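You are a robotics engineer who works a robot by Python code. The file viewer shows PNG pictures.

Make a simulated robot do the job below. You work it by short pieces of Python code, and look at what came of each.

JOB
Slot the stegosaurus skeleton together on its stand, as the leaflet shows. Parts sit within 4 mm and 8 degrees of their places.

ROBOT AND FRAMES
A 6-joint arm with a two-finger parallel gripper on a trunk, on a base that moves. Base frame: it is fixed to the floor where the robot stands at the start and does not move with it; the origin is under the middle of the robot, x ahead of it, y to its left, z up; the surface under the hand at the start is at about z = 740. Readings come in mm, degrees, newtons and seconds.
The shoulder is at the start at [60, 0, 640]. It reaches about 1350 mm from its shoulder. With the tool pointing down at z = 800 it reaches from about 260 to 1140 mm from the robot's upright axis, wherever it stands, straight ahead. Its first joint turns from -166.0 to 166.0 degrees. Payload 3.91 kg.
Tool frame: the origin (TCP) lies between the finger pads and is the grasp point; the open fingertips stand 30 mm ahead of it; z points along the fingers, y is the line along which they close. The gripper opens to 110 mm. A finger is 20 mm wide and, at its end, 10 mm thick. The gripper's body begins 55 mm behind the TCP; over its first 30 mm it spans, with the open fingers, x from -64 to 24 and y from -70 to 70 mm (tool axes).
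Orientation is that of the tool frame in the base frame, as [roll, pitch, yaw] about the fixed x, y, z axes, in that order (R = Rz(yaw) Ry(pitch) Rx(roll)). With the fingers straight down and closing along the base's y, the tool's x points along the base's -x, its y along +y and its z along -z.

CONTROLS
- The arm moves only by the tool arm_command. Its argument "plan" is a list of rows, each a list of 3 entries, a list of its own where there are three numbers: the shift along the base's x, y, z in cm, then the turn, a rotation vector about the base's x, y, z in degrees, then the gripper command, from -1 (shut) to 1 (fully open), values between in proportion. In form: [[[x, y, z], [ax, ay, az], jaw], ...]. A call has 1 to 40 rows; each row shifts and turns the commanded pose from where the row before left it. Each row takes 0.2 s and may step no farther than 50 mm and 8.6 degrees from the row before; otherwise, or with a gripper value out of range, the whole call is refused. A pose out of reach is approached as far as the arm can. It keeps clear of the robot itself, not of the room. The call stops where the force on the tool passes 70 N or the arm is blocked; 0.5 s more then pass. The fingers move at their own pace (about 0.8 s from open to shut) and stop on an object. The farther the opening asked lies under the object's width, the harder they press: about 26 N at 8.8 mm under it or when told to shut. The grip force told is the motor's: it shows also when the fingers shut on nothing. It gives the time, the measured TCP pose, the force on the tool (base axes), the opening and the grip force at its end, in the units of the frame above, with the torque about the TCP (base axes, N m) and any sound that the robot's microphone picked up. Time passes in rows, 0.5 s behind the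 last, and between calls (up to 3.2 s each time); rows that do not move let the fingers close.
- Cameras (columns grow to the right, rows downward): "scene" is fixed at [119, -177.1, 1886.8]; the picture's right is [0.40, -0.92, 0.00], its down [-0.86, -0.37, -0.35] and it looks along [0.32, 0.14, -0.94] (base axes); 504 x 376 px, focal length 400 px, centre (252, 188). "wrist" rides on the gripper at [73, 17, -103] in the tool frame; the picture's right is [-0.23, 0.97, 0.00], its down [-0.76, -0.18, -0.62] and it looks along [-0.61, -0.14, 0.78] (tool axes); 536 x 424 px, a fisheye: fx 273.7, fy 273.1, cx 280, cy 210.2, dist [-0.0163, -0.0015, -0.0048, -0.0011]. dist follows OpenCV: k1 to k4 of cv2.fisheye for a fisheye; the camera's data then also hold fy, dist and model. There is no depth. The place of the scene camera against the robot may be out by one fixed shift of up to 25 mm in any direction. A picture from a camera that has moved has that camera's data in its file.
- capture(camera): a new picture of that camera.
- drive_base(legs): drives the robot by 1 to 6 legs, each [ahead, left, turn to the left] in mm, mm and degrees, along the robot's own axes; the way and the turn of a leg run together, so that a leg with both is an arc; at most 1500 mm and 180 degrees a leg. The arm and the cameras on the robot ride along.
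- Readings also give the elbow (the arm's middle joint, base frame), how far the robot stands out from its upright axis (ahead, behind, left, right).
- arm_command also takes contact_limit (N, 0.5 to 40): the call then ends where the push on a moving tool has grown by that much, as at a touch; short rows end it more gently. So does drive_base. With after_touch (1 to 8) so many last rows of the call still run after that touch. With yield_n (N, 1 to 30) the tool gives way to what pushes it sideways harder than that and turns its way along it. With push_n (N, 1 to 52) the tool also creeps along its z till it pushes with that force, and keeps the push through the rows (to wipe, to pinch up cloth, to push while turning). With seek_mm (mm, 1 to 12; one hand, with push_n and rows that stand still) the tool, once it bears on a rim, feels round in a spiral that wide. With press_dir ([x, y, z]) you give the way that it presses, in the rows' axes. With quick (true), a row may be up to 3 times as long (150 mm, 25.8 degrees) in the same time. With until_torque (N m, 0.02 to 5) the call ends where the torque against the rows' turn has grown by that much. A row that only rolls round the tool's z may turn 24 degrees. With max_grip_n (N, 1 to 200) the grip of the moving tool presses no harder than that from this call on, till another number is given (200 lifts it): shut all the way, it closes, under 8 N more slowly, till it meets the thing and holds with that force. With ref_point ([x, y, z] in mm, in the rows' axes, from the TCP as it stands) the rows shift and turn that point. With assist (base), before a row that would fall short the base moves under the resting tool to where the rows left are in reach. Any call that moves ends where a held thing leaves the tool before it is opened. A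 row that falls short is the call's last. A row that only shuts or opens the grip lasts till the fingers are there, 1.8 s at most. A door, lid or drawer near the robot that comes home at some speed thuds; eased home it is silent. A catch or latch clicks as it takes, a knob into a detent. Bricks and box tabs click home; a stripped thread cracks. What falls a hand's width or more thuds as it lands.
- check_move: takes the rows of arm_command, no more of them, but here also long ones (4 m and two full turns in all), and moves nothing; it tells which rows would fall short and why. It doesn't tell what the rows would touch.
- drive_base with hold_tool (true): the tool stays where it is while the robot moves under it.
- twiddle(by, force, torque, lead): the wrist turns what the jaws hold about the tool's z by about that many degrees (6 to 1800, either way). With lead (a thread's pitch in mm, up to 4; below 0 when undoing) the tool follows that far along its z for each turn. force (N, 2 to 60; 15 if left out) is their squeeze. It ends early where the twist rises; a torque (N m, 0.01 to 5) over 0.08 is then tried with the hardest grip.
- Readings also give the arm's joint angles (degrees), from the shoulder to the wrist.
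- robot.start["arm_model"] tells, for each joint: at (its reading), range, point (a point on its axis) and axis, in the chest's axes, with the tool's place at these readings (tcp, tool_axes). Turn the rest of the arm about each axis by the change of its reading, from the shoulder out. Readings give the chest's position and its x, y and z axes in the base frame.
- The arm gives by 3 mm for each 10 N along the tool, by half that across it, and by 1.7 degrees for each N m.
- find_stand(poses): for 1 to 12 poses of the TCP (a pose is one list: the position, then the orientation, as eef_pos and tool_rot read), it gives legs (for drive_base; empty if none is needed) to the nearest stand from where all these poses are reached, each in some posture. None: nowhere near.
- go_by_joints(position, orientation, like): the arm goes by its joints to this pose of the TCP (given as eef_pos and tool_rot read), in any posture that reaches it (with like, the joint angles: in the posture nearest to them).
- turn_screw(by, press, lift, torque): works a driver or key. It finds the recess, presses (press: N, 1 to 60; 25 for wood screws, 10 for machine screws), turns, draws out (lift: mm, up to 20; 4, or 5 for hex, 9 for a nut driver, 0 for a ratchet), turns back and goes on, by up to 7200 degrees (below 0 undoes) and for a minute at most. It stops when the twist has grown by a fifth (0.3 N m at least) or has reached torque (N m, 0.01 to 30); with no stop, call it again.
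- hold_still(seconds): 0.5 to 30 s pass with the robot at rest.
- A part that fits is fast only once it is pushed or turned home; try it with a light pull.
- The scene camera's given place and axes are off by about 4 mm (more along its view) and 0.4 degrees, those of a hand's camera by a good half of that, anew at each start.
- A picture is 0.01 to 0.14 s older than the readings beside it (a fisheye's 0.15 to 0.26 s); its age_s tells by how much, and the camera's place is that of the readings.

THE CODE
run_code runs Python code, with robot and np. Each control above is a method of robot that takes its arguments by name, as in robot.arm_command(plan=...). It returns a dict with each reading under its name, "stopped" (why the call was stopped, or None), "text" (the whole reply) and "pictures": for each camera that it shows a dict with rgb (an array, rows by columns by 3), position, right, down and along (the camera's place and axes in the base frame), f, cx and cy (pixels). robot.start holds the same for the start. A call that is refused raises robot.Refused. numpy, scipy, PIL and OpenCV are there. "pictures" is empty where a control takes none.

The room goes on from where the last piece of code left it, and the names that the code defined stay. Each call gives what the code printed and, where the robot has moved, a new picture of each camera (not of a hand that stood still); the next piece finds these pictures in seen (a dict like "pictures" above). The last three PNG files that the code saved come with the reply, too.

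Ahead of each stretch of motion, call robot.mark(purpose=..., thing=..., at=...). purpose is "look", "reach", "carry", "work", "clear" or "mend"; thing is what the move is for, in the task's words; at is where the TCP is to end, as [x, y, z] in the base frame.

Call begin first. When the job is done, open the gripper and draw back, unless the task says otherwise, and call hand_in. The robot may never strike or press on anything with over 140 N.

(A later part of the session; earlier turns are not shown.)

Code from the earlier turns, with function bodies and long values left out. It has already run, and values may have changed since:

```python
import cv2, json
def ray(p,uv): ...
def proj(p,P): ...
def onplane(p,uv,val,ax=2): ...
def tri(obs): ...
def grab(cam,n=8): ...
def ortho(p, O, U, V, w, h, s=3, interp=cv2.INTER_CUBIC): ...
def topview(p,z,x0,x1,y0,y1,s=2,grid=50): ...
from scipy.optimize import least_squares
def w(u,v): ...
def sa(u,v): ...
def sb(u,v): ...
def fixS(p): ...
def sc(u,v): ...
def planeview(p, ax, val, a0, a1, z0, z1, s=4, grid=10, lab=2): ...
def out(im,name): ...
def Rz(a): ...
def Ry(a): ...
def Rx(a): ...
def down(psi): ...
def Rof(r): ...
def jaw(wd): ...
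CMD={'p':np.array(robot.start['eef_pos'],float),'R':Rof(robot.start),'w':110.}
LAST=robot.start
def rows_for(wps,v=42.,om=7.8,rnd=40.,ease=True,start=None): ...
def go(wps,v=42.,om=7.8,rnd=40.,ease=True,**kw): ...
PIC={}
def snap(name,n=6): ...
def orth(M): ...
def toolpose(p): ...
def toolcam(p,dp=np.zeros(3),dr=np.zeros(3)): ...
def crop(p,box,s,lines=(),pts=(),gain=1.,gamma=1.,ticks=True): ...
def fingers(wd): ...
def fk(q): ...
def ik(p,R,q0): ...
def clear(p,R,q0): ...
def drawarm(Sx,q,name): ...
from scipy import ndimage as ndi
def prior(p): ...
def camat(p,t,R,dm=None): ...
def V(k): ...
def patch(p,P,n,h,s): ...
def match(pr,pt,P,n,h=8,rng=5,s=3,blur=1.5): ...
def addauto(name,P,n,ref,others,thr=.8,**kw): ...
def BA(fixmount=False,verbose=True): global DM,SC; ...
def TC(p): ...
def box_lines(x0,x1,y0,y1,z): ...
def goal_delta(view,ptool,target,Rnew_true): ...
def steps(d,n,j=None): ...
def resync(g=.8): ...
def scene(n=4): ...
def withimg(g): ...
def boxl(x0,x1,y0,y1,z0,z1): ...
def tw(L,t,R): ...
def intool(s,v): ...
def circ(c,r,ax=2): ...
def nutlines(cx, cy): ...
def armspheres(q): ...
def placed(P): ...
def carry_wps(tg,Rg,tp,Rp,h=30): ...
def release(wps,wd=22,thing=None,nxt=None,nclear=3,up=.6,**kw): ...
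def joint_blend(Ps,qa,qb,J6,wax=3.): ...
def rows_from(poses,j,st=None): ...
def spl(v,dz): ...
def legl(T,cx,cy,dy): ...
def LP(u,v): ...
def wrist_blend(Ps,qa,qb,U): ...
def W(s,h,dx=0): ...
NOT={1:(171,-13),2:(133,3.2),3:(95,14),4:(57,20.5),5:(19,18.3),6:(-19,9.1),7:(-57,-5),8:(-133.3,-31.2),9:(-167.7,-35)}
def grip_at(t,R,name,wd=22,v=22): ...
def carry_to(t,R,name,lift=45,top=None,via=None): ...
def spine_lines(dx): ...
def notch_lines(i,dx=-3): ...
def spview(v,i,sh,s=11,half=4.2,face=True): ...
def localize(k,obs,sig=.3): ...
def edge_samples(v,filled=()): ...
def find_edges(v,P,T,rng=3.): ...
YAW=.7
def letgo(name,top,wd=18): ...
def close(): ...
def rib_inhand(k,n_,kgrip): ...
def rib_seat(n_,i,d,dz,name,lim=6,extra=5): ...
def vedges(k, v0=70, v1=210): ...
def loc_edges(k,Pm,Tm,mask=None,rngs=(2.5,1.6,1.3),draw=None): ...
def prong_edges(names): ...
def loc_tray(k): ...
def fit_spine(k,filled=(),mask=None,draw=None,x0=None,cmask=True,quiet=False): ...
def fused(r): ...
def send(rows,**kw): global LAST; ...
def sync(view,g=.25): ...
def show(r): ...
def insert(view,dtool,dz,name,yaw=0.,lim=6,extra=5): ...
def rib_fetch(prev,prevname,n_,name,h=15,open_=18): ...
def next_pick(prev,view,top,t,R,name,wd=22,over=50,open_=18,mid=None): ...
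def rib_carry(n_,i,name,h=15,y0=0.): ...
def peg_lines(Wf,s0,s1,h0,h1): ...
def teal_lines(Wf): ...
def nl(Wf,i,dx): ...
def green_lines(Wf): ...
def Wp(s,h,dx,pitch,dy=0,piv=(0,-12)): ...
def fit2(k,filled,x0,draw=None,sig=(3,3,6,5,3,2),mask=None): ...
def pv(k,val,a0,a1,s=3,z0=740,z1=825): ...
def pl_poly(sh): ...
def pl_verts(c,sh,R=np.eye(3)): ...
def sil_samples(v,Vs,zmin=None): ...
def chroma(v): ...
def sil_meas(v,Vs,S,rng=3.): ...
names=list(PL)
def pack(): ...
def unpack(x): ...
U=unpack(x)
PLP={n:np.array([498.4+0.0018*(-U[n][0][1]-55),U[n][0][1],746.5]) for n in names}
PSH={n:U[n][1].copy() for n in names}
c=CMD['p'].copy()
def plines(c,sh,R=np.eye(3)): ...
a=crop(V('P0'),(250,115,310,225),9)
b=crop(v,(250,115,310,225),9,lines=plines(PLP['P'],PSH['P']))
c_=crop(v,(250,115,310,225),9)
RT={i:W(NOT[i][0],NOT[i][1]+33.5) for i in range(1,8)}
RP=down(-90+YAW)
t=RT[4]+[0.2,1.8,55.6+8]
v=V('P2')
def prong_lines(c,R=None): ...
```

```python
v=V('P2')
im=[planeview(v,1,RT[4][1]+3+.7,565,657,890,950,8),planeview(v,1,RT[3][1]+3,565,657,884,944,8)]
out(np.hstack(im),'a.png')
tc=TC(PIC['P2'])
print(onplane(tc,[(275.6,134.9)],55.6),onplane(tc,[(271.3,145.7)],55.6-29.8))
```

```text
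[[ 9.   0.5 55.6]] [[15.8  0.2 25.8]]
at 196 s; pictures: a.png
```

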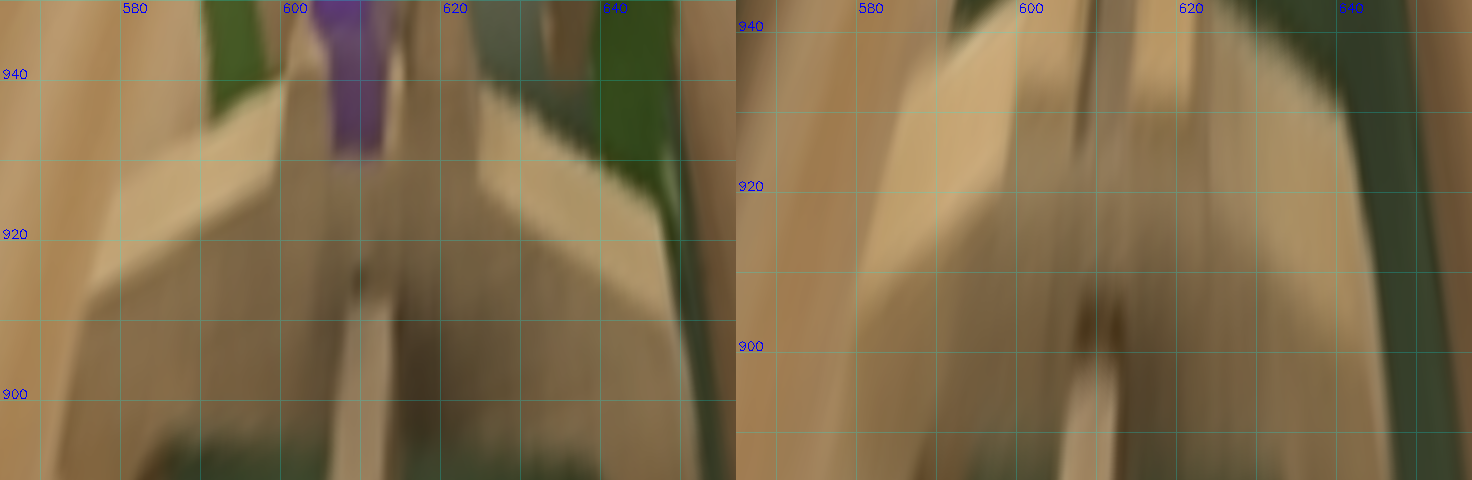

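```python
def rib_model(slope,zs=-13.,ws=12.75,L=13):
    S_=[]
    def seg(a,b,n,m=.15):
        a=np.array(a,float);b=np.array(b,float)
        for u in np.linspace(m,1-m,n): S_.append((a+(b-a)*u,(b-a)/np.linalg.norm(b-a)))
    for sg in(-1,1):
        for y in(-3,3): seg((sg*(ws+2),y,zs-2*slope),(sg*(ws+L),y,zs-L*slope),5)
        seg((sg*11.1,3,0),(sg*ws,3,zs),5,.2)
        for y in(-3,3): seg((sg*4.9,y,0),(sg*11.1,y,0),3,.25)
    return np.array([a for a,b in S_]),np.array([b for a,b in S_])
def held_mask(uv):
    u,w=uv[:,0],uv[:,1]
    return ((u>269)&(u<284)&(w>131))|((u>264)&(u<284)&(w>143))|((u>245)&(u<305)&(w>154.5-(u-262)*.17))|((u>233)&(u<316)&(w>172))
def fit_rib(k,i,draw=True,x0=(0.4,0.4),zs=-13.,dz=0.,slope=None):
    v=V(k);sl0={4:.7,3:.85,5:.85,2:1.0,6:1.0,1:1.2,7:1.2}[i] if slope is None else slope;x=np.array([x0[0],x0[1],0,sl0,0.])
    def X(x):
        P,T=rib_model(x[3],zs+x[4]);R=Rz(YAW+x[2]);return P@R.T+RT[i]+[x[0],x[1],dz],T@R.T
    for rng in(3,2,1.5,1.5):
        P,T=X(x);uv,n,ok=find_edges(v,P,T,rng);ok&=~held_mask(uv)
        def f(x):
            e=((proj(v,X(x)[0][ok])-uv[ok])*n[ok]).sum(1)/.4
            return np.r_[e/(1+e**2)**.3,x[:2]/3,x[2]/2,(x[3]-sl0)/.25,x[4]/.4]
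        x=least_squares(f,x).x
    e=((proj(v,X(x)[0][ok])-uv[ok])*n[ok]).sum(1);c=RT[i]+[x[0],x[1],dz];ct=v['R'].T@(c-v['t'])
    print(k,'rib',i,x.round(2).tolist(),'n',ok.sum(),'med',np.median(np.abs(e)).round(2),'in tool',ct.round(2).tolist())
    if draw:
        q=proj(v,c);b=(int(q[0])-45,max(0,int(q[1])-35),int(q[0])+45,max(0,int(q[1])-35)+55);s=14
        im=crop(v,b,s,lines=prong_lines(c,Rz(YAW+x[2])))
        for (u,w_),ee in zip(uv[ok],e): cv2.circle(im,(int((u-b[0])*s),int((w_-b[1])*s)),3,(0,255,0) if abs(ee)<.5 else (255,0,0),-1)
        out(im,'fit%d.png'%i)
    return x,ct
for i in (2,3,4): fit_rib('P2',i)
```

```text
P2 rib 2 [2.82, 0.29, 0.28, 0.88, 0.02] n 42 med 0.15 in tool [74.78, 3.36, 79.56]
P2 rib 3 [0.38, 0.22, 0.3, 0.93, -0.13] n 37 med 0.06 in tool [36.74, 0.81, 68.79]
P2 rib 4 [0.91, 0.58, 0.59, 0.73, -0.16] n 35 med 0.12 in tool [-0.92, 1.27, 62.3]
at 196 s; pictures: fit2.png, fit3.png, fit4.png
```

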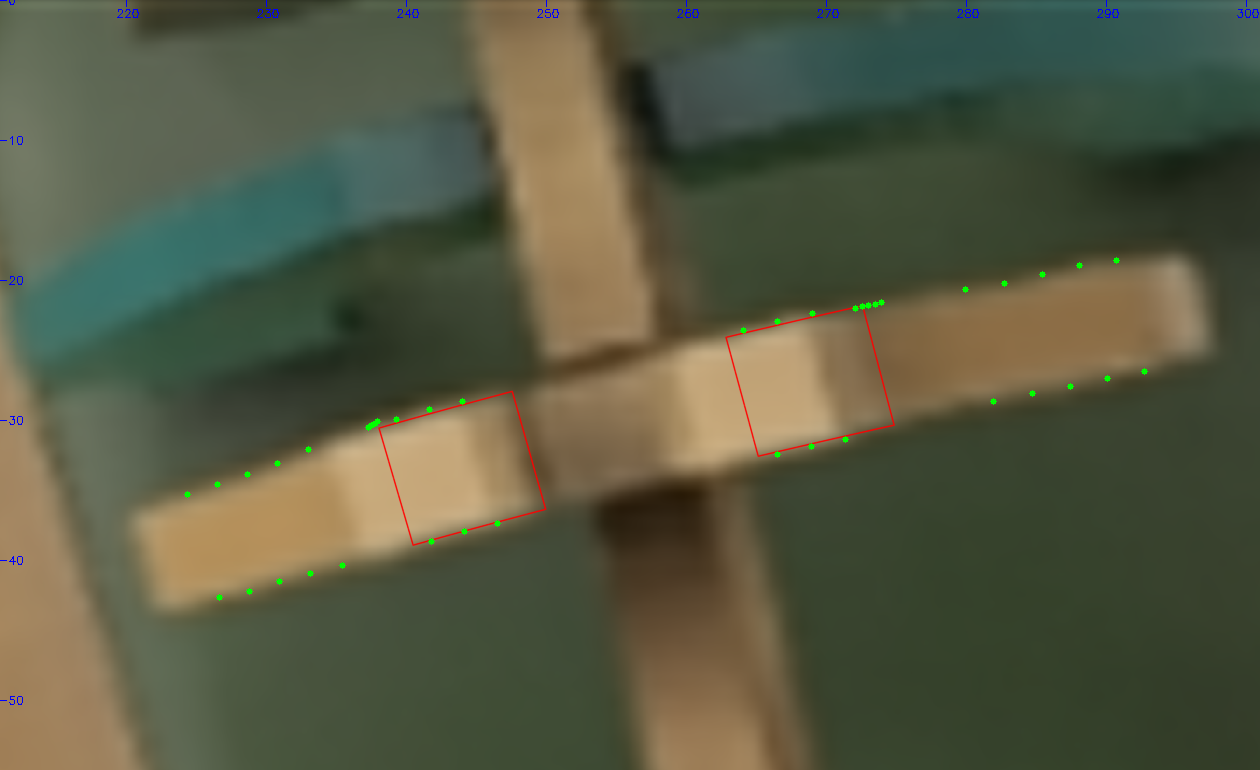

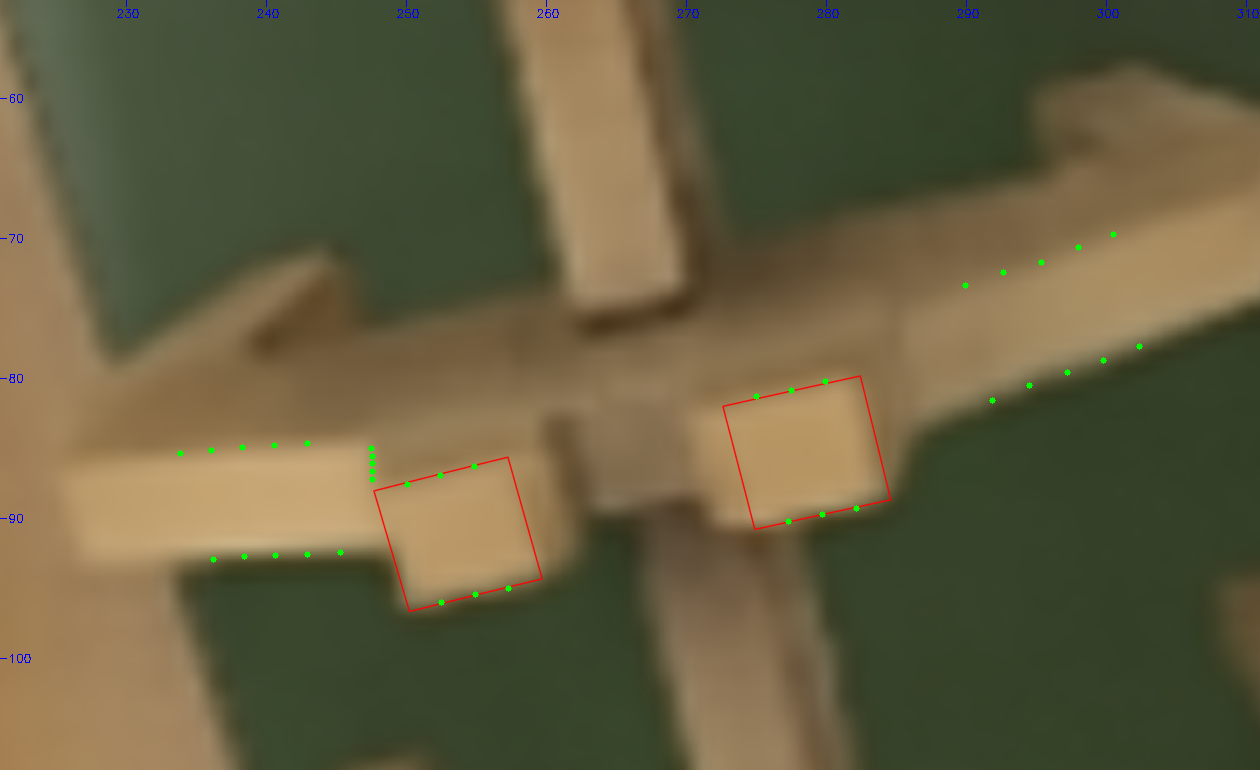

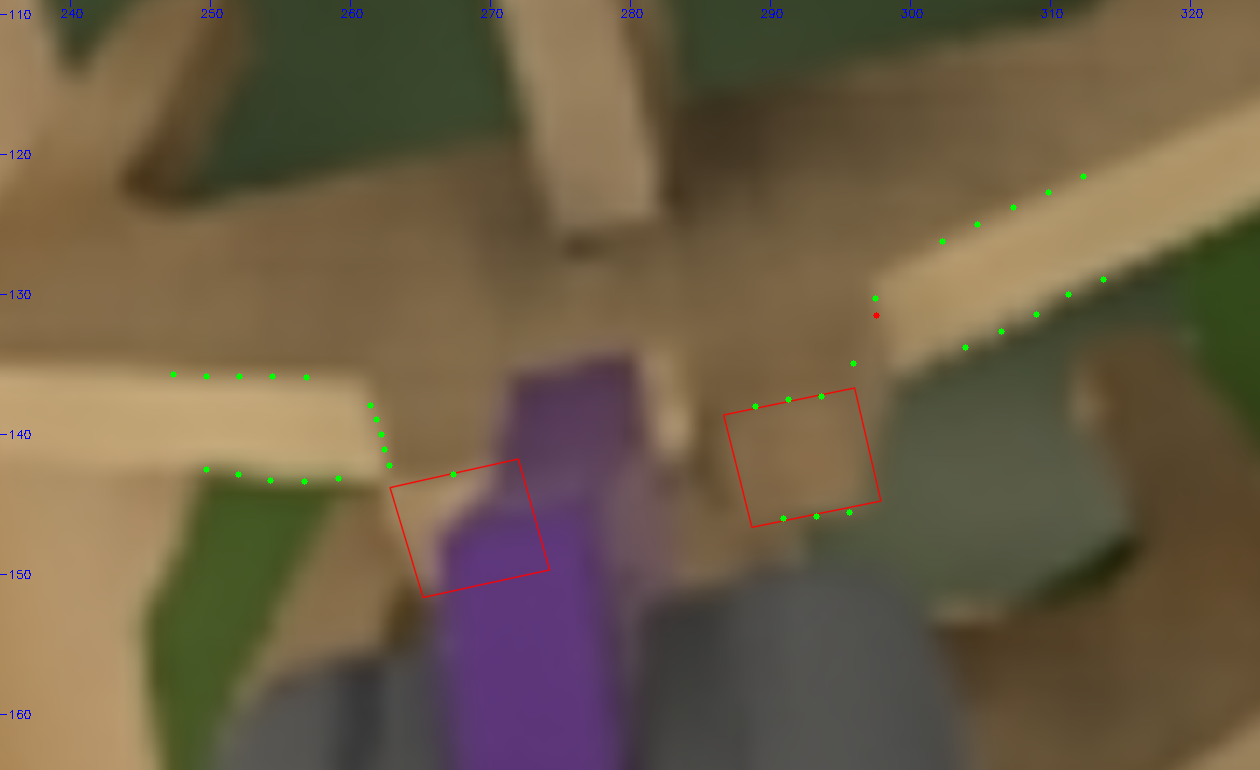

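```python
r=insert('P2',(0.1,0.75),26.7,'purple plate',yaw=0.3,lim=5,extra=3)
p=snap('P3');v=V('P3')
x,ct=fit_rib('P3',4);fit_rib('P3',3,draw=False)
out(crop(v,(200,0,350,240),5),'a.png')
```

```text
t 199.2 pos [612.4, 382.4, 979.2] err [0.4 0.3 0.5] rerr [-0.2, 0.23, -0.33] F [-0.6, 0.6, 1.9] M [-0.04, -0.01, 0.01] w 5.3 g 25.8 stop stopped in row 12:
went down 23.5 of 26.7 lateral [ 0.6 -0.1]
P3 rib 4 [2.12, 0.83, 0.93, 0.69, 0.01] n 20 med 0.11 in tool [-0.96, 0.72, 39.34]
P3 rib 3 [0.73, 0.39, 0.32, 0.93, -0.16] n 37 med 0.11 in tool [36.64, -0.62, 45.77]
at 199 s; pictures: scene, wrist, fit4.png, a.png
```

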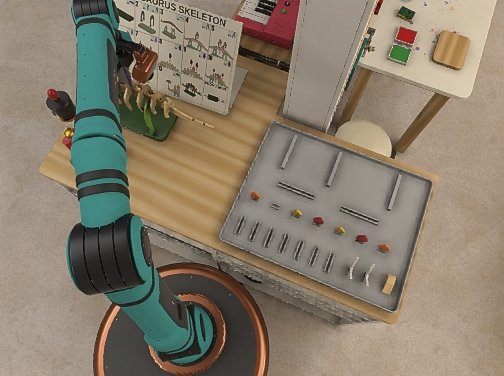

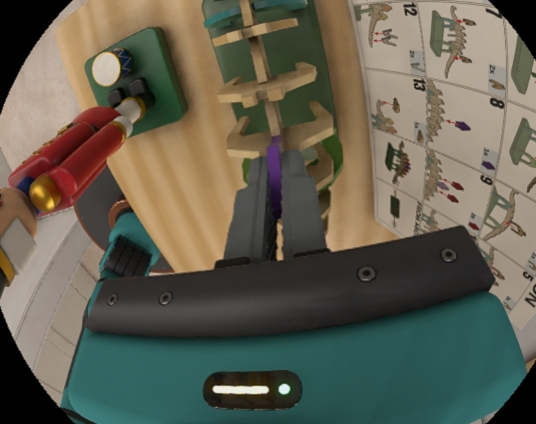

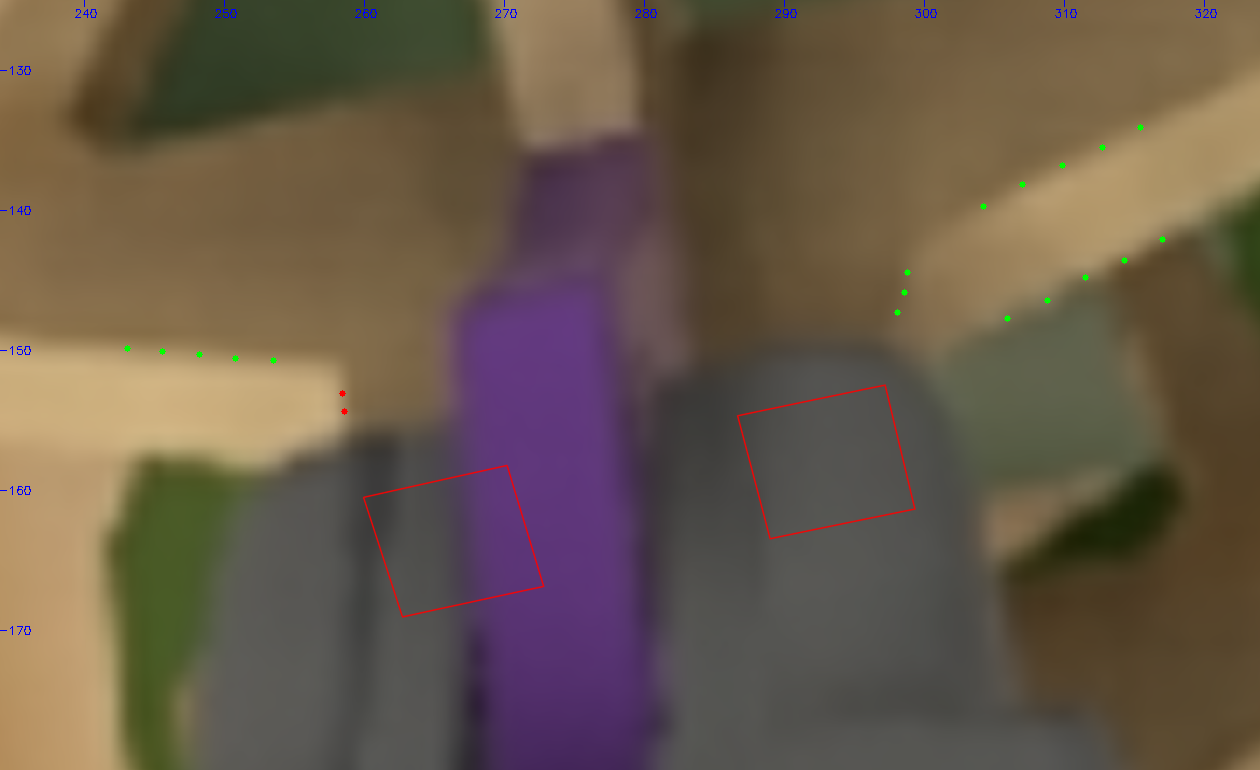

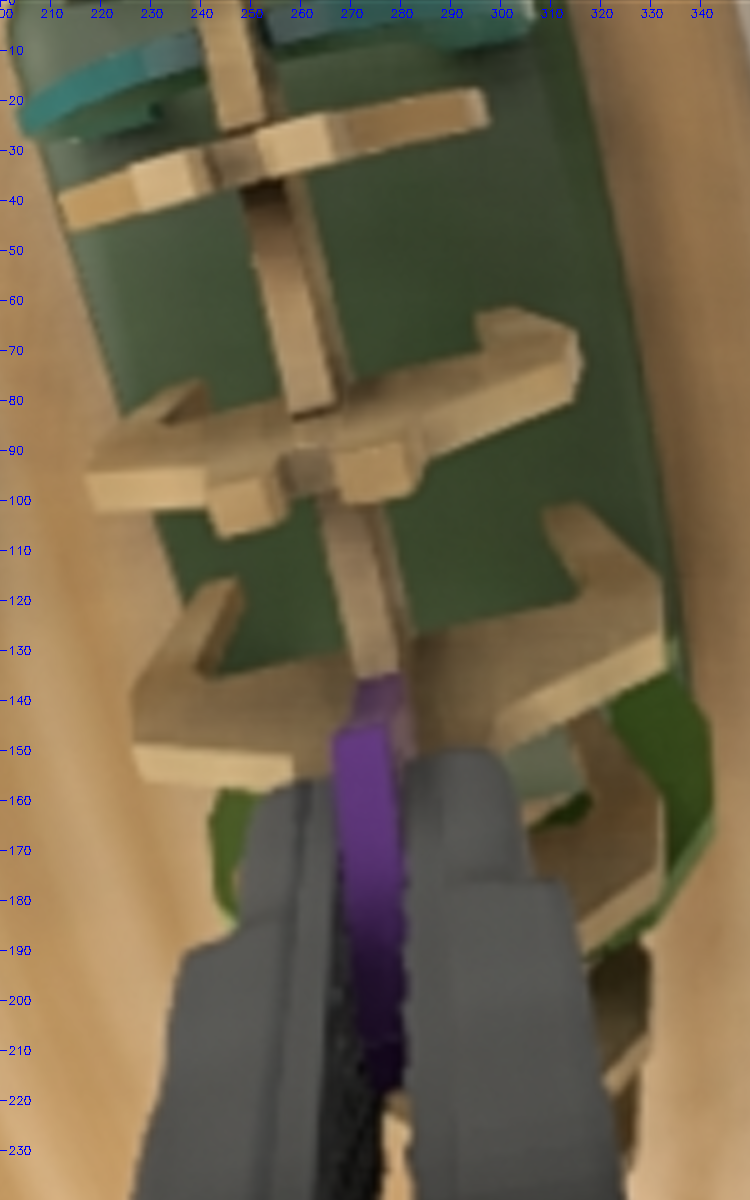

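```python
PTOP={4:RT[4][2]-16.5+PSH['P'][4]}
PLTRAY={'O1','Y1','R1','Y2','R2','O2'}
def pl_inhand(k,n,zb,x0=0.):
    tc=TC(PIC[k]);tc['f32']=PIC[k]['f32'];wb,wm,hm,wt,H=PSH[n];o=[]
    for w_,h_ in((10.,0.),(wm,hm)):
        xs=np.arange(-3.5,3.51,.1)+x0;pr=0
        for y in(-1,0.3,1.6):
            uv=proj(tc,np.array([[x+w_,y,zb-h_] for x in xs])).astype(np.float32);pr=pr+cv2.remap(tc['f32'].astype(np.float32),uv[None,:,0],uv[None,:,1],cv2.INTER_CUBIC)[0]/3
        G=ndi.gaussian_filter1d(np.linalg.norm(pr[12:]-pr[:-12],axis=1),2);i=np.argmax(G);o.append((round(float(xs[i+6]),2),round(float(G[i]))))
    return o
def pl_fetch(prevview,prevname,n,name,i_prev):
    t=PLP[n]+[0,0,55.5];c=CMD['p'].copy()
    top=max(z for j,z in PTOP.items() if j>=i_prev)+30+10
    r=next_pick(prevname,prevview,top,t,down(-90),name,wd=22,over=60,open_=18,mid=[(np.array([592,min(c[1]-90,250),top-4]),None,22)])
    assert r['stopped'] is None
    snap(n+'_0',3)
ZB={};XH={}
def pl_carry(n,i,name,dy=0.6):
    r=send(steps([0,0,0],1,-1));assert 4<r['width']<8,'no grip'
    PLTRAY.discard(n);snap(n+'_1',4);v=V(n+'_1');est=v['R'].T@(PLP[n]-v['t']);ZB[n]=est[2]
    o=pl_inhand(n+'_1',n,ZB[n],est[0]);print('in hand by readings',est.round(2),'by corners',o)
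    xh=.25*est[0]+.4*o[0][0]+.35*o[1][0]
    ahead=[746.5+PSH[m][4] for m in PLTRAY if PLP[m][1]>PLP[n][1]]
    lift=max(ahead+[775])+22-746.5
    top=max([z for j,z in PTOP.items() if j>i]+[RT[j][2] for j in RT if j>=i])+55.5+16
    t=RT[i]+[0.6,dy-xh,ZB[n]+8.5];top=max(top,t[2]+14)
    r=carry_to(t,RP,name,lift=lift,top=top,via=np.array([585,min(190,t[1]-110),top-8]));assert r['stopped'] is None
    snap(n+'_2');x,ct=fit_rib(n+'_2',i);o2=pl_inhand(n+'_2',n,ZB[n],xh)
    XH[n]=.15*est[0]+.2*o[0][0]+.2*o[1][0]+.25*o2[0][0]+.2*o2[1][0]
    d=(ct[0]-XH[n],ct[1]-.5);dz=ct[2]+16.5-ZB[n];print('corners',o2,'xh',round(XH[n],2),'d',np.round(d,2),'dz',round(dz,1))
    return d,dz
print(pl_inhand('P1','P',55.6,-.7),pl_inhand('P2','P',55.6,-.7))
pl_fetch('P3','purple plate','R1','red plate',4)
v=V('R1_0');print(v['R'].T@(PLP['R1']-v['t']))
assert abs((v['R'].T@(PLP['R1']-v['t']))[1])<3
d,dz=pl_carry('R1',3,'red plate')
out(np.hstack([crop(V('R1_0'),(250,115,310,225),7,lines=plines(PLP['R1'],PSH['R1'])),crop(V('R1_1'),(250,115,310,225),7),crop(V('R1_2'),(250,115,310,225),7)]),'a.png')
```

```text
[(-0.9, 28), (-1.0, 19)] [(-1.1, 55), (-0.6, 34)]
t 199.8 pos [612.8, 382.0, 979.5] err [ 0.6 -0.2  0. ] rerr [-0.04, 0.12, 0.32] F [0.2, -0.8, 0.1] M [-0.03, -0.01, 0.0] w 18.2 g 0.0 stop 
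t 205.3 pos [499.2, -252.5, 803.1] err [0.4 0.5 1.1] rerr [-0.1, -0.1, 0.3] F [0.0, 0.0, 0.2] M [0.0, -0.04, -0.01] w 22.4 g 0.1 stop 
[-0.2 -1.4 56.6]
t 205.9 pos [499.1, -252.2, 803.0] err [0.3 0.7 0.8] rerr [0.01, 0.11, 0.17] F [-1.0, -0.2, 0.2] M [-0.02, 0.07, -0.03] w 5.4 g 26.4 stop 
in hand by readings [-0.7 -0.7 57.1] by corners [(-0.59, 32), (-0.99, 34)]
t 211.9 pos [611.1, 421.8, 1000.8] err [-0.2  2.   1.3] rerr [-0.0, 0.1, -0.0] F [0.7, -0.4, 0.1] M [-0.01, 0.02, 0.02] w 5.3 g 25.6 stop 
R1_2 rib 3 [1.25, -0.9, 0.22, 0.88, -0.13] n 30 med 0.13 in tool [-3.89, -0.25, 67.11]
corners [(-0.76, 45), (-0.86, 34)] xh -0.78 d [-3.1 -0.8] dz 26.5
at 212 s; pictures: scene, wrist, fit3.png, a.png
```

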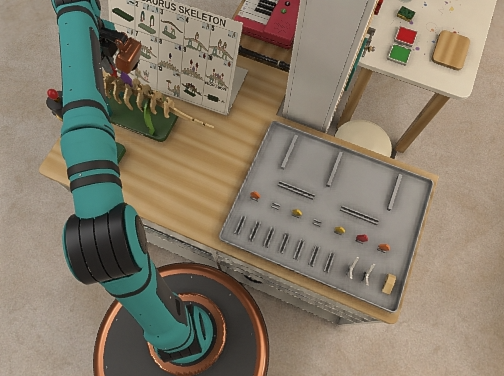

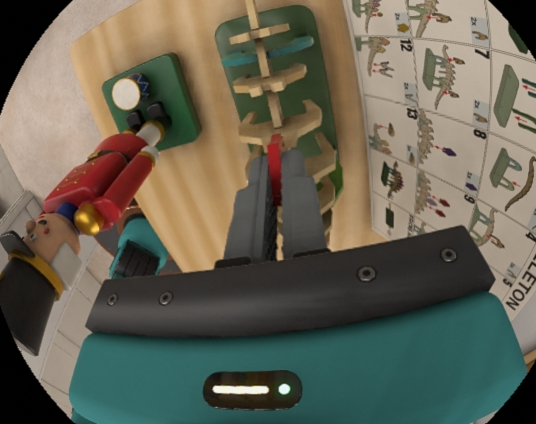

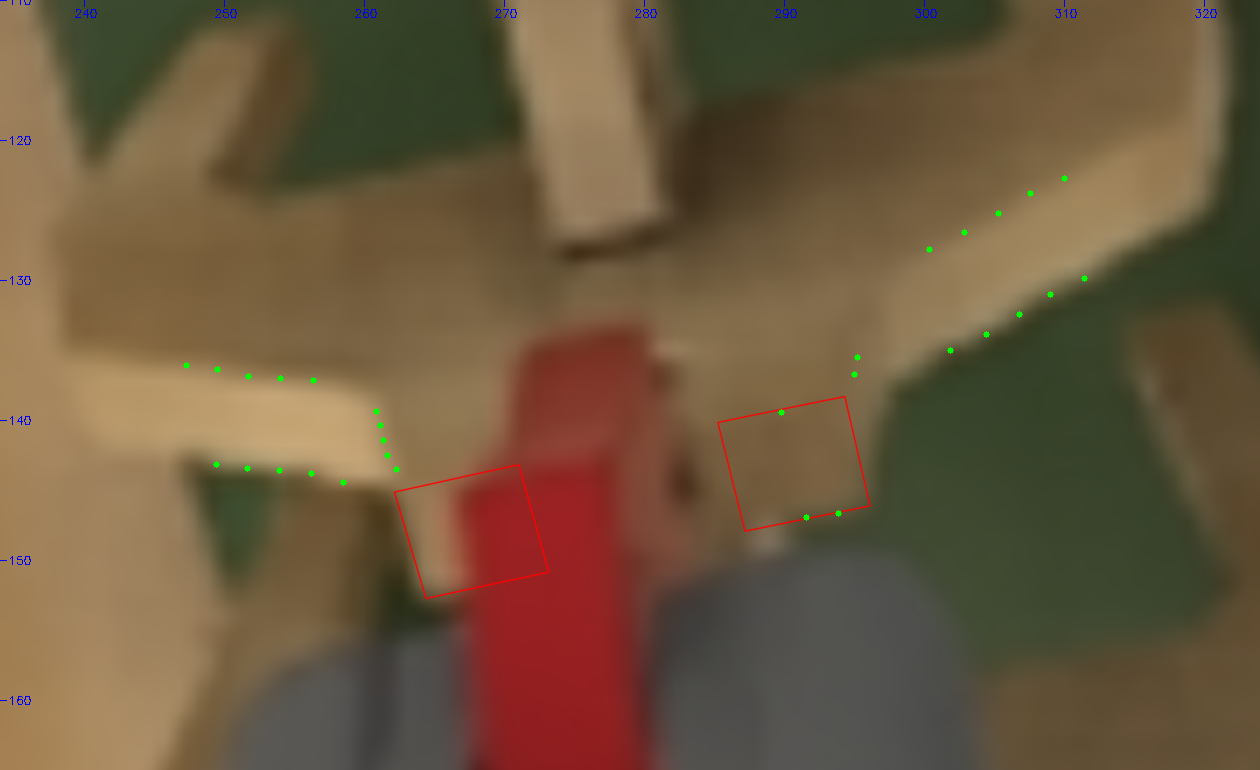

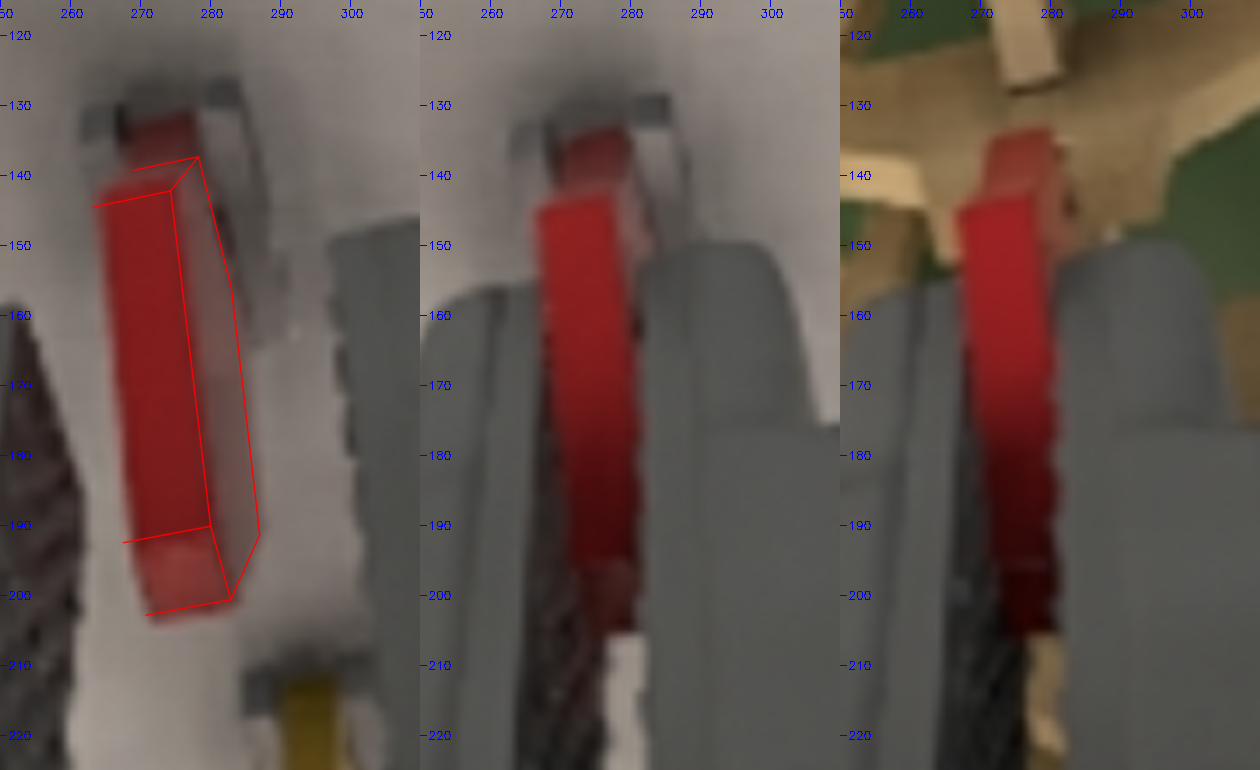

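```python
def pl_seat(n,i,d,dz,name,lim=5,extra=3,yaw=0.):
    r=insert(n+'_2',d,dz,name,yaw=yaw,lim=lim,extra=extra)
    snap(n+'_3',4);x,ct=fit_rib(n+'_3',i,draw=False);dep=ZB[n]-ct[2]
    o=pl_inhand(n+'_3',n,ZB[n],XH[n]);print('depth in rib',round(dep,1),'offset',round(ct[0]-XH[n],2),round(ct[1]-.5,2),'corners',o)
    PTOP[i]=RT[i][2]-16.5+PSH[n][4]
    return 14.5<dep<18.5 and abs(ct[0]-XH[n])<1.3 and abs(ct[1]-.5)<1.3 and abs(o[1][0]-XH[n])<.8
ok=pl_seat('R1',3,d,dz,'red plate')
out(crop(V('R1_3'),(215,90,335,190),8),'a.png')
if ok:
    pl_fetch('R1_3','red plate','R2','red plate',3)
    v=V('R2_0');e=v['R'].T@(PLP['R2']-v['t']);print(e);assert abs(e[1])<3
    d,dz=pl_carry('R2',5,'red plate',dy=0.)
```

```text
t 214.5 pos [610.2, 419.1, 972.8] err [-1.4  0.7  1.3] rerr [0.01, -0.06, 0.02] F [1.2, 0.8, 4.6] M [0.02, 0.0, 0.01] w 5.3 g 26.5 stop 
went down 28.2 of 26.5 lateral [ 0.  -1.9]
R1_3 rib 3 [1.01, 0.97, 0.42, 0.86, -0.04] n 25 med 0.07 in tool [0.07, 0.5, 39.31]
depth in rib 17.8 offset 0.86 0.0 corners [(-0.78, 91), (-0.88, 30)]
t 216.1 pos [611.1, 417.9, 971.3] err [-0.4 -0.7 -1.1] rerr [-0.1, 0.04, 0.02] F [-1.2, 0.1, 0.4] M [-0.02, 0.03, 0.01] w 18.3 g 0.0 stop 
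t 222.4 pos [500.0, -384.2, 801.9] err [ 1.   0.8 -0.1] rerr [0.0, -0.2, 0.2] F [0.3, -0.3, -0.5] M [0.0, 0.04, 0.01] w 21.1 g 0.0 stop 
[-1.  -1.5 55.5]
t 223.0 pos [499.5, -384.4, 801.8] err [ 0.3  0.4 -0.2] rerr [0.0, -0.08, 0.18] F [0.8, 1.4, 0.5] M [-0.01, 0.0, -0.01] w 5.5 g 26.0 stop 
in hand by readings [-0.8 -1.  55.4] by corners [(-0.33, 46), (-1.03, 36)]
t 228.7 pos [612.5, 342.1, 1002.6] err [ 0.2 -1.1  0.6] rerr [0.1, -0.2, -0.0] F [-0.7, 0.8, -0.4] M [0.02, 0.0, 0.01] w 5.5 g 26.0 stop 
R2_2 rib 5 [0.93, -1.01, 0.29, 0.9, -0.17] n 38 med 0.14 in tool [-1.25, -0.95, 64.71]
corners [(-0.4, 31), (-0.9, 32)] xh -0.68 d [-0.6 -1.4] dz 25.9
at 229 s; pictures: scene, wrist, a.png, fit5.png
```

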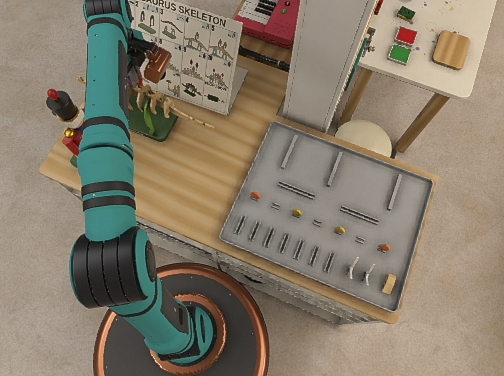

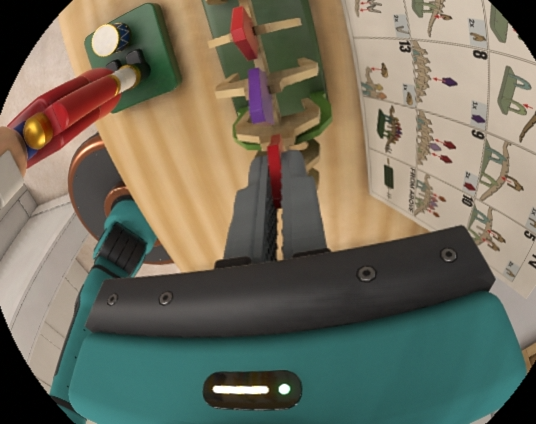

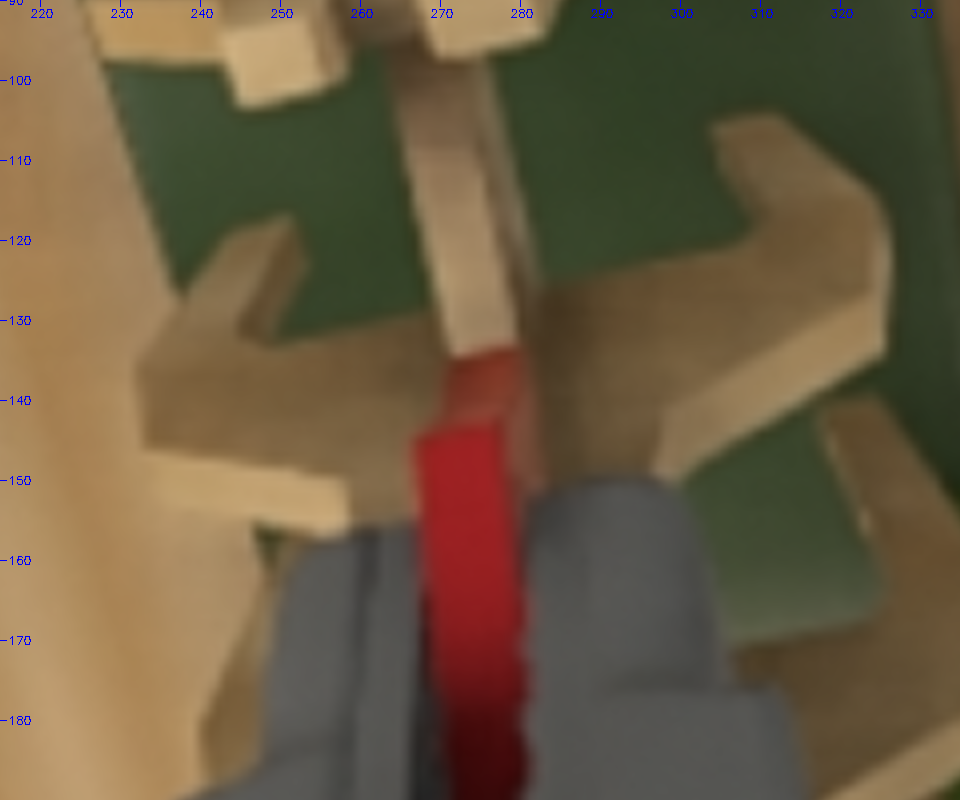

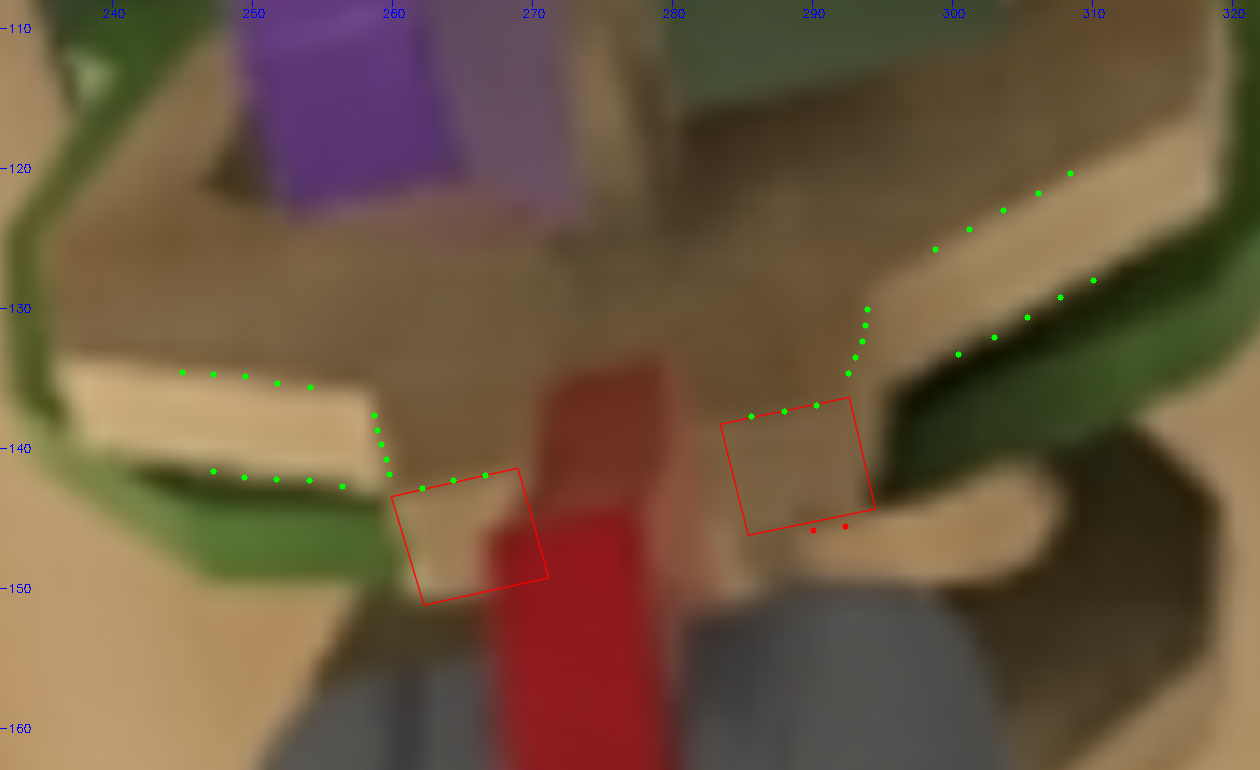

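```python
q0=np.array(LAST['joint angles'],float)
for P_ in ([610,456,962],[610,456,1056],[610,494,945],[610,494,1056],[600,400,1056]):
    print(P_,clear(P_,RP,q0)[1])
ok=pl_seat('R2',5,d,dz,'red plate',extra=2.5)
out(crop(V('R2_3'),(215,90,335,190),8),'a.png')
if ok:
    pl_fetch('R2_3','red plate','O1','orange plate',5)
    v=V('O1_0');e=v['R'].T@(PLP['O1']-v['t']);print(e);assert abs(e[1])<3
```

```text
[610, 456, 962] {'fore': 62, 'wrist': 124, 'neck': 111, 'body': 71, 'cam': 177, 'copper': 102}
[610, 456, 1056] {'fore': 116, 'wrist': 172, 'neck': 133, 'body': 93, 'cam': 196, 'copper': 127}
[610, 494, 945] {'fore': 40, 'wrist': 131, 'neck': 116, 'body': 82, 'cam': 195, 'copper': 87}
[610, 494, 1056] {'fore': 104, 'wrist': 183, 'neck': 145, 'body': 108, 'cam': 216, 'copper': 122}
[600, 400, 1056] {'fore': 135, 'wrist': 158, 'neck': 120, 'body': 78, 'cam': 164, 'copper': 139}
t 231.2 pos [612.3, 342.4, 977.3] err [0.4 0.3 2.7] rerr [0.06, -0.11, 0.0] F [0.3, -0.2, 3.3] M [0.0, 0.02, -0.02] w 5.5 g 26.4 stop 
went down 25.6 of 25.9 lateral [-0.6 -1. ]
R2_3 rib 5 [2.03, 0.14, 0.5, 0.88, 0.02] n 23 med 0.09 in tool [-0.3, 0.65, 39.01]
depth in rib 16.3 offset 0.37 0.15 corners [(-0.38, 13), (1.32, 62)]
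at 231 s; pictures: scene, wrist, a.png
```

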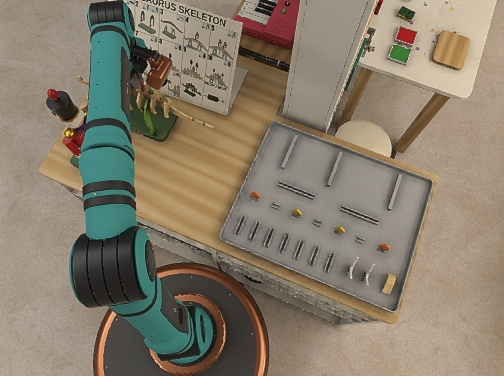

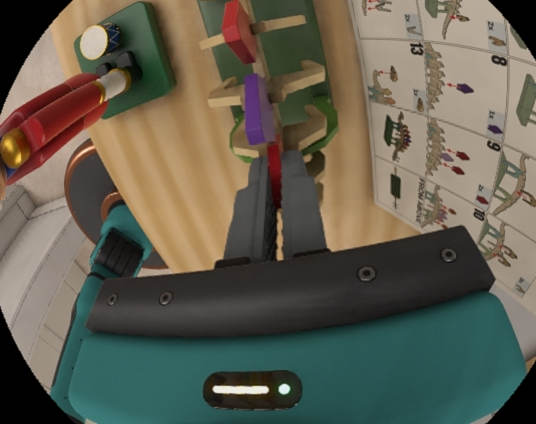

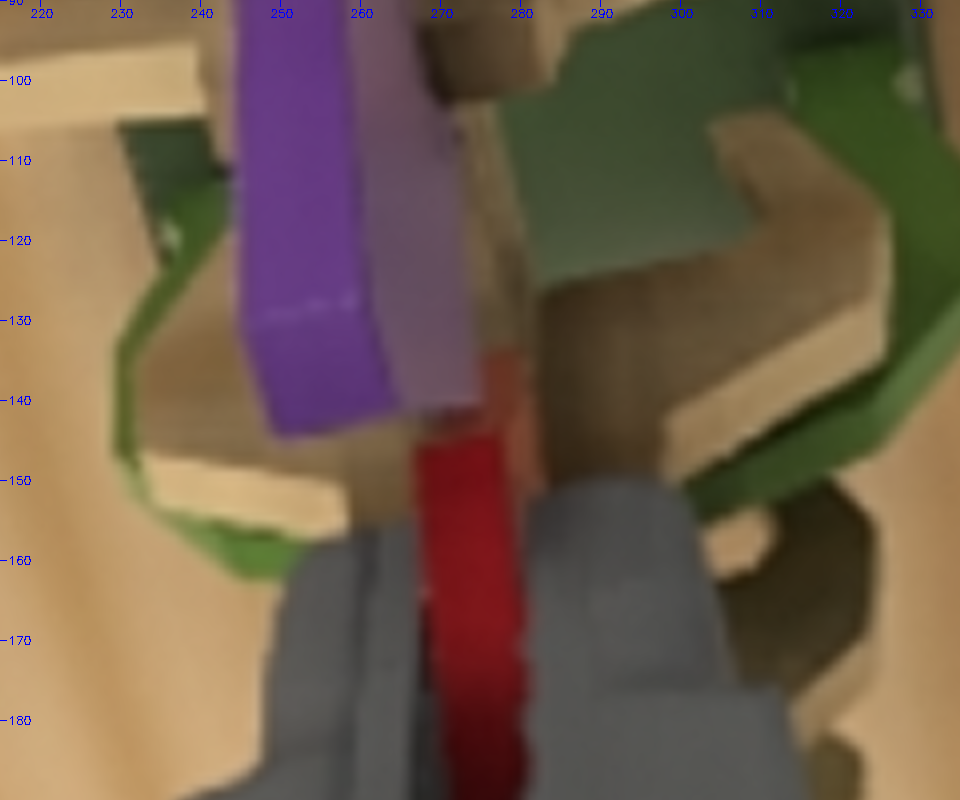

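```python
def plate_c(i): return RT[i]-[0,0,16.5]
def fit_plate(ks,i,n,draw=True,x0=None):
    sh=PSH[n].copy();sh[0]=10
    x=np.zeros(5) if x0 is None else np.array(x0,float)
    E=[(2,3),(3,4),(4,5),(8,9),(9,10),(10,11),(2,8),(5,11),(3,9),(4,10)]
    def X(x): return pl_verts(plate_c(i)+x[:3],sh,Rz(YAW)@Rx(x[3])@Ry(x[4]))
    def PT_(x):
        Vs=X(x);P=[];T=[]
        for a,b in E:
            for u in (.3,.5,.7): P.append(Vs[a]*(1-u)+Vs[b]*u);T.append((Vs[b]-Vs[a])/np.linalg.norm(Vs[b]-Vs[a]))
        return np.array(P),np.array(T)
    for rng in(5,3,2,1.5):
        M=[]
        for k in ks:
            v=V(k);uv,nn,ok=find_edges(v,*PT_(x),rng);ok&=~held_mask(uv);M.append((v,uv,nn,ok))
        def f(x):
            P=PT_(x)[0];e=np.concatenate([((proj(v,P[ok])-uv[ok])*nn[ok]).sum(1) for v,uv,nn,ok in M])/.5
            return np.r_[e/(1+e**2)**.3,x[:3]/[1.5,1.5,.7],x[3:]/5]
        x=least_squares(f,x).x
    print(n,'on',i,x.round(2).tolist())
    if draw:
        ims=[]
        for k in ks:
            v=V(k);q=proj(v,X(x)).mean(0);b=(int(q[0])-30,int(q[1])-50,int(q[0])+30,int(q[1])+50)
            ims.append(crop(v,b,8,lines=plines(plate_c(i)+x[:3],sh,Rz(YAW)@Rx(x[3])@Ry(x[4]))+[X(x)[[2,3,4,5]],X(x)[[5,11]]]))
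        out(np.hstack(ims),'pl%d.png'%i)
    return x
fit_plate(['R2_2','R2_3'],4,'P');fit_plate(['R2_2','R2_3'],3,'R1')
```

```text
P on 4 [2.07, -0.85, 0.71, -0.43, -1.07]
R1 on 3 [0.37, -0.41, -0.1, -0.41, 0.04]
at 231 s; pictures: pl4.png, pl3.png
```

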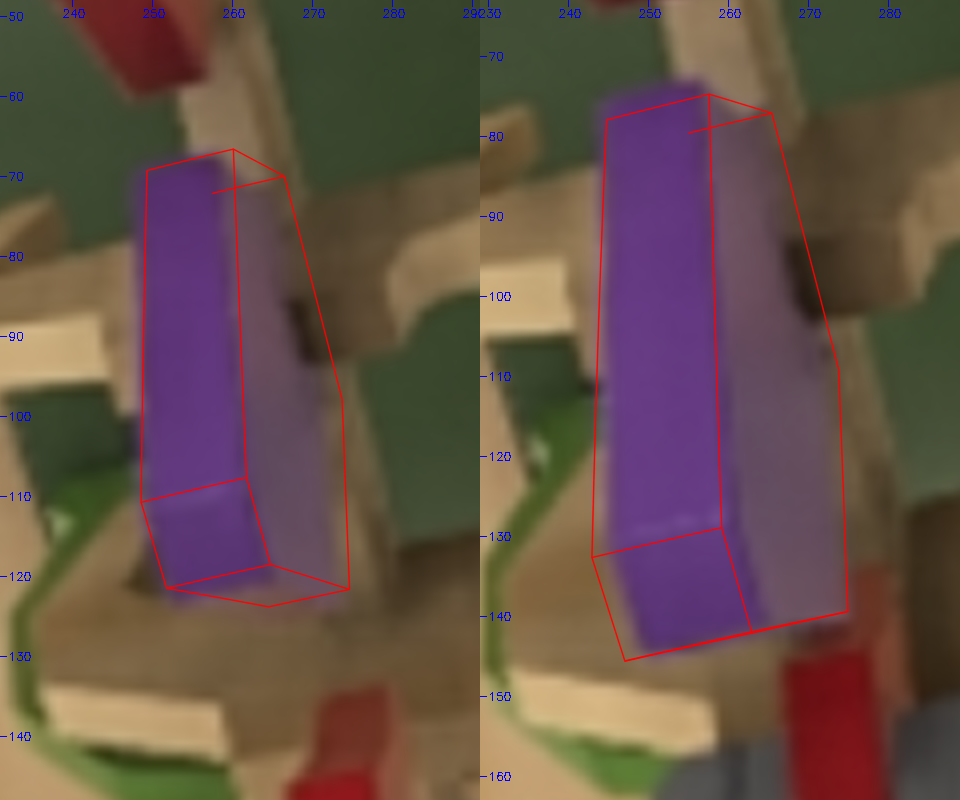

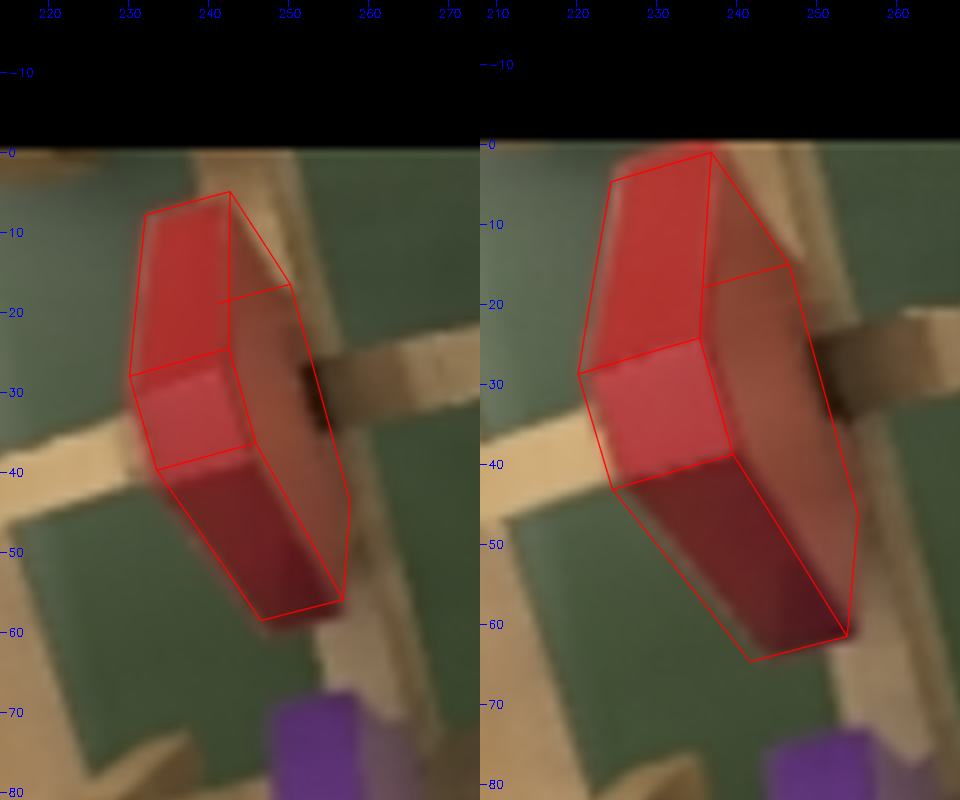

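```python
pl_fetch('R2_3','red plate','O1','orange plate',5)
v=V('O1_0');e=v['R'].T@(PLP['O1']-v['t']);print(e);assert abs(e[1])<3
d,dz=pl_carry('O1',2,'orange plate',dy=0.2)
out(np.hstack([crop(V('O1_0'),(250,115,310,225),7,lines=plines(PLP['O1'],PSH['O1'])),crop(V('O1_1'),(250,115,310,225),7),crop(V('O1_2'),(250,115,310,225),7)]),'a.png')
```

```text
t 232.8 pos [611.8, 342.7, 975.7] err [-0.3  0.4 -0. ] rerr [-0.06, 0.04, 0.0] F [0.7, -0.1, -0.5] M [0.04, 0.0, 0.01] w 18.1 g 0.1 stop 
t 237.3 pos [497.5, -55.1, 800.6] err [-0.9 -0.2 -1.4] rerr [-0.3, 0.3, 0.2] F [-1.7, 0.9, 0.5] M [-0.01, -0.01, -0.01] w 21.6 g 0.1 stop 
[ 0.1  0.6 54.4]
t 237.9 pos [498.0, -53.9, 800.5] err [-0.2  1.1 -1.2] rerr [0.03, -0.33, 0.18] F [1.2, 0.4, 1.2] M [-0.04, -0.13, -0.04] w 4.9 g 25.7 stop 
in hand by readings [-0.9  0.2 54.2] by corners [(-0.45, 24), (-1.15, 54)]
t 243.3 pos [610.6, 456.2, 983.7] err [-0.3 -1.3 -2.1] rerr [-0.1, -0.0, -0.0] F [0.4, -0.1, -0.3] M [-0.03, -0.01, -0.01] w 4.9 g 25.5 stop 
O1_2 rib 2 [1.42, -0.09, 0.37, 1.18, -0.26] n 30 med 0.06 in tool [-0.53, 0.66, 61.14]
corners [(-0.52, 24), (-1.32, 28)] xh -0.86 d [0.3 0.2] dz 23.5
at 243 s; pictures: scene, wrist, fit2.png, a.png
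```

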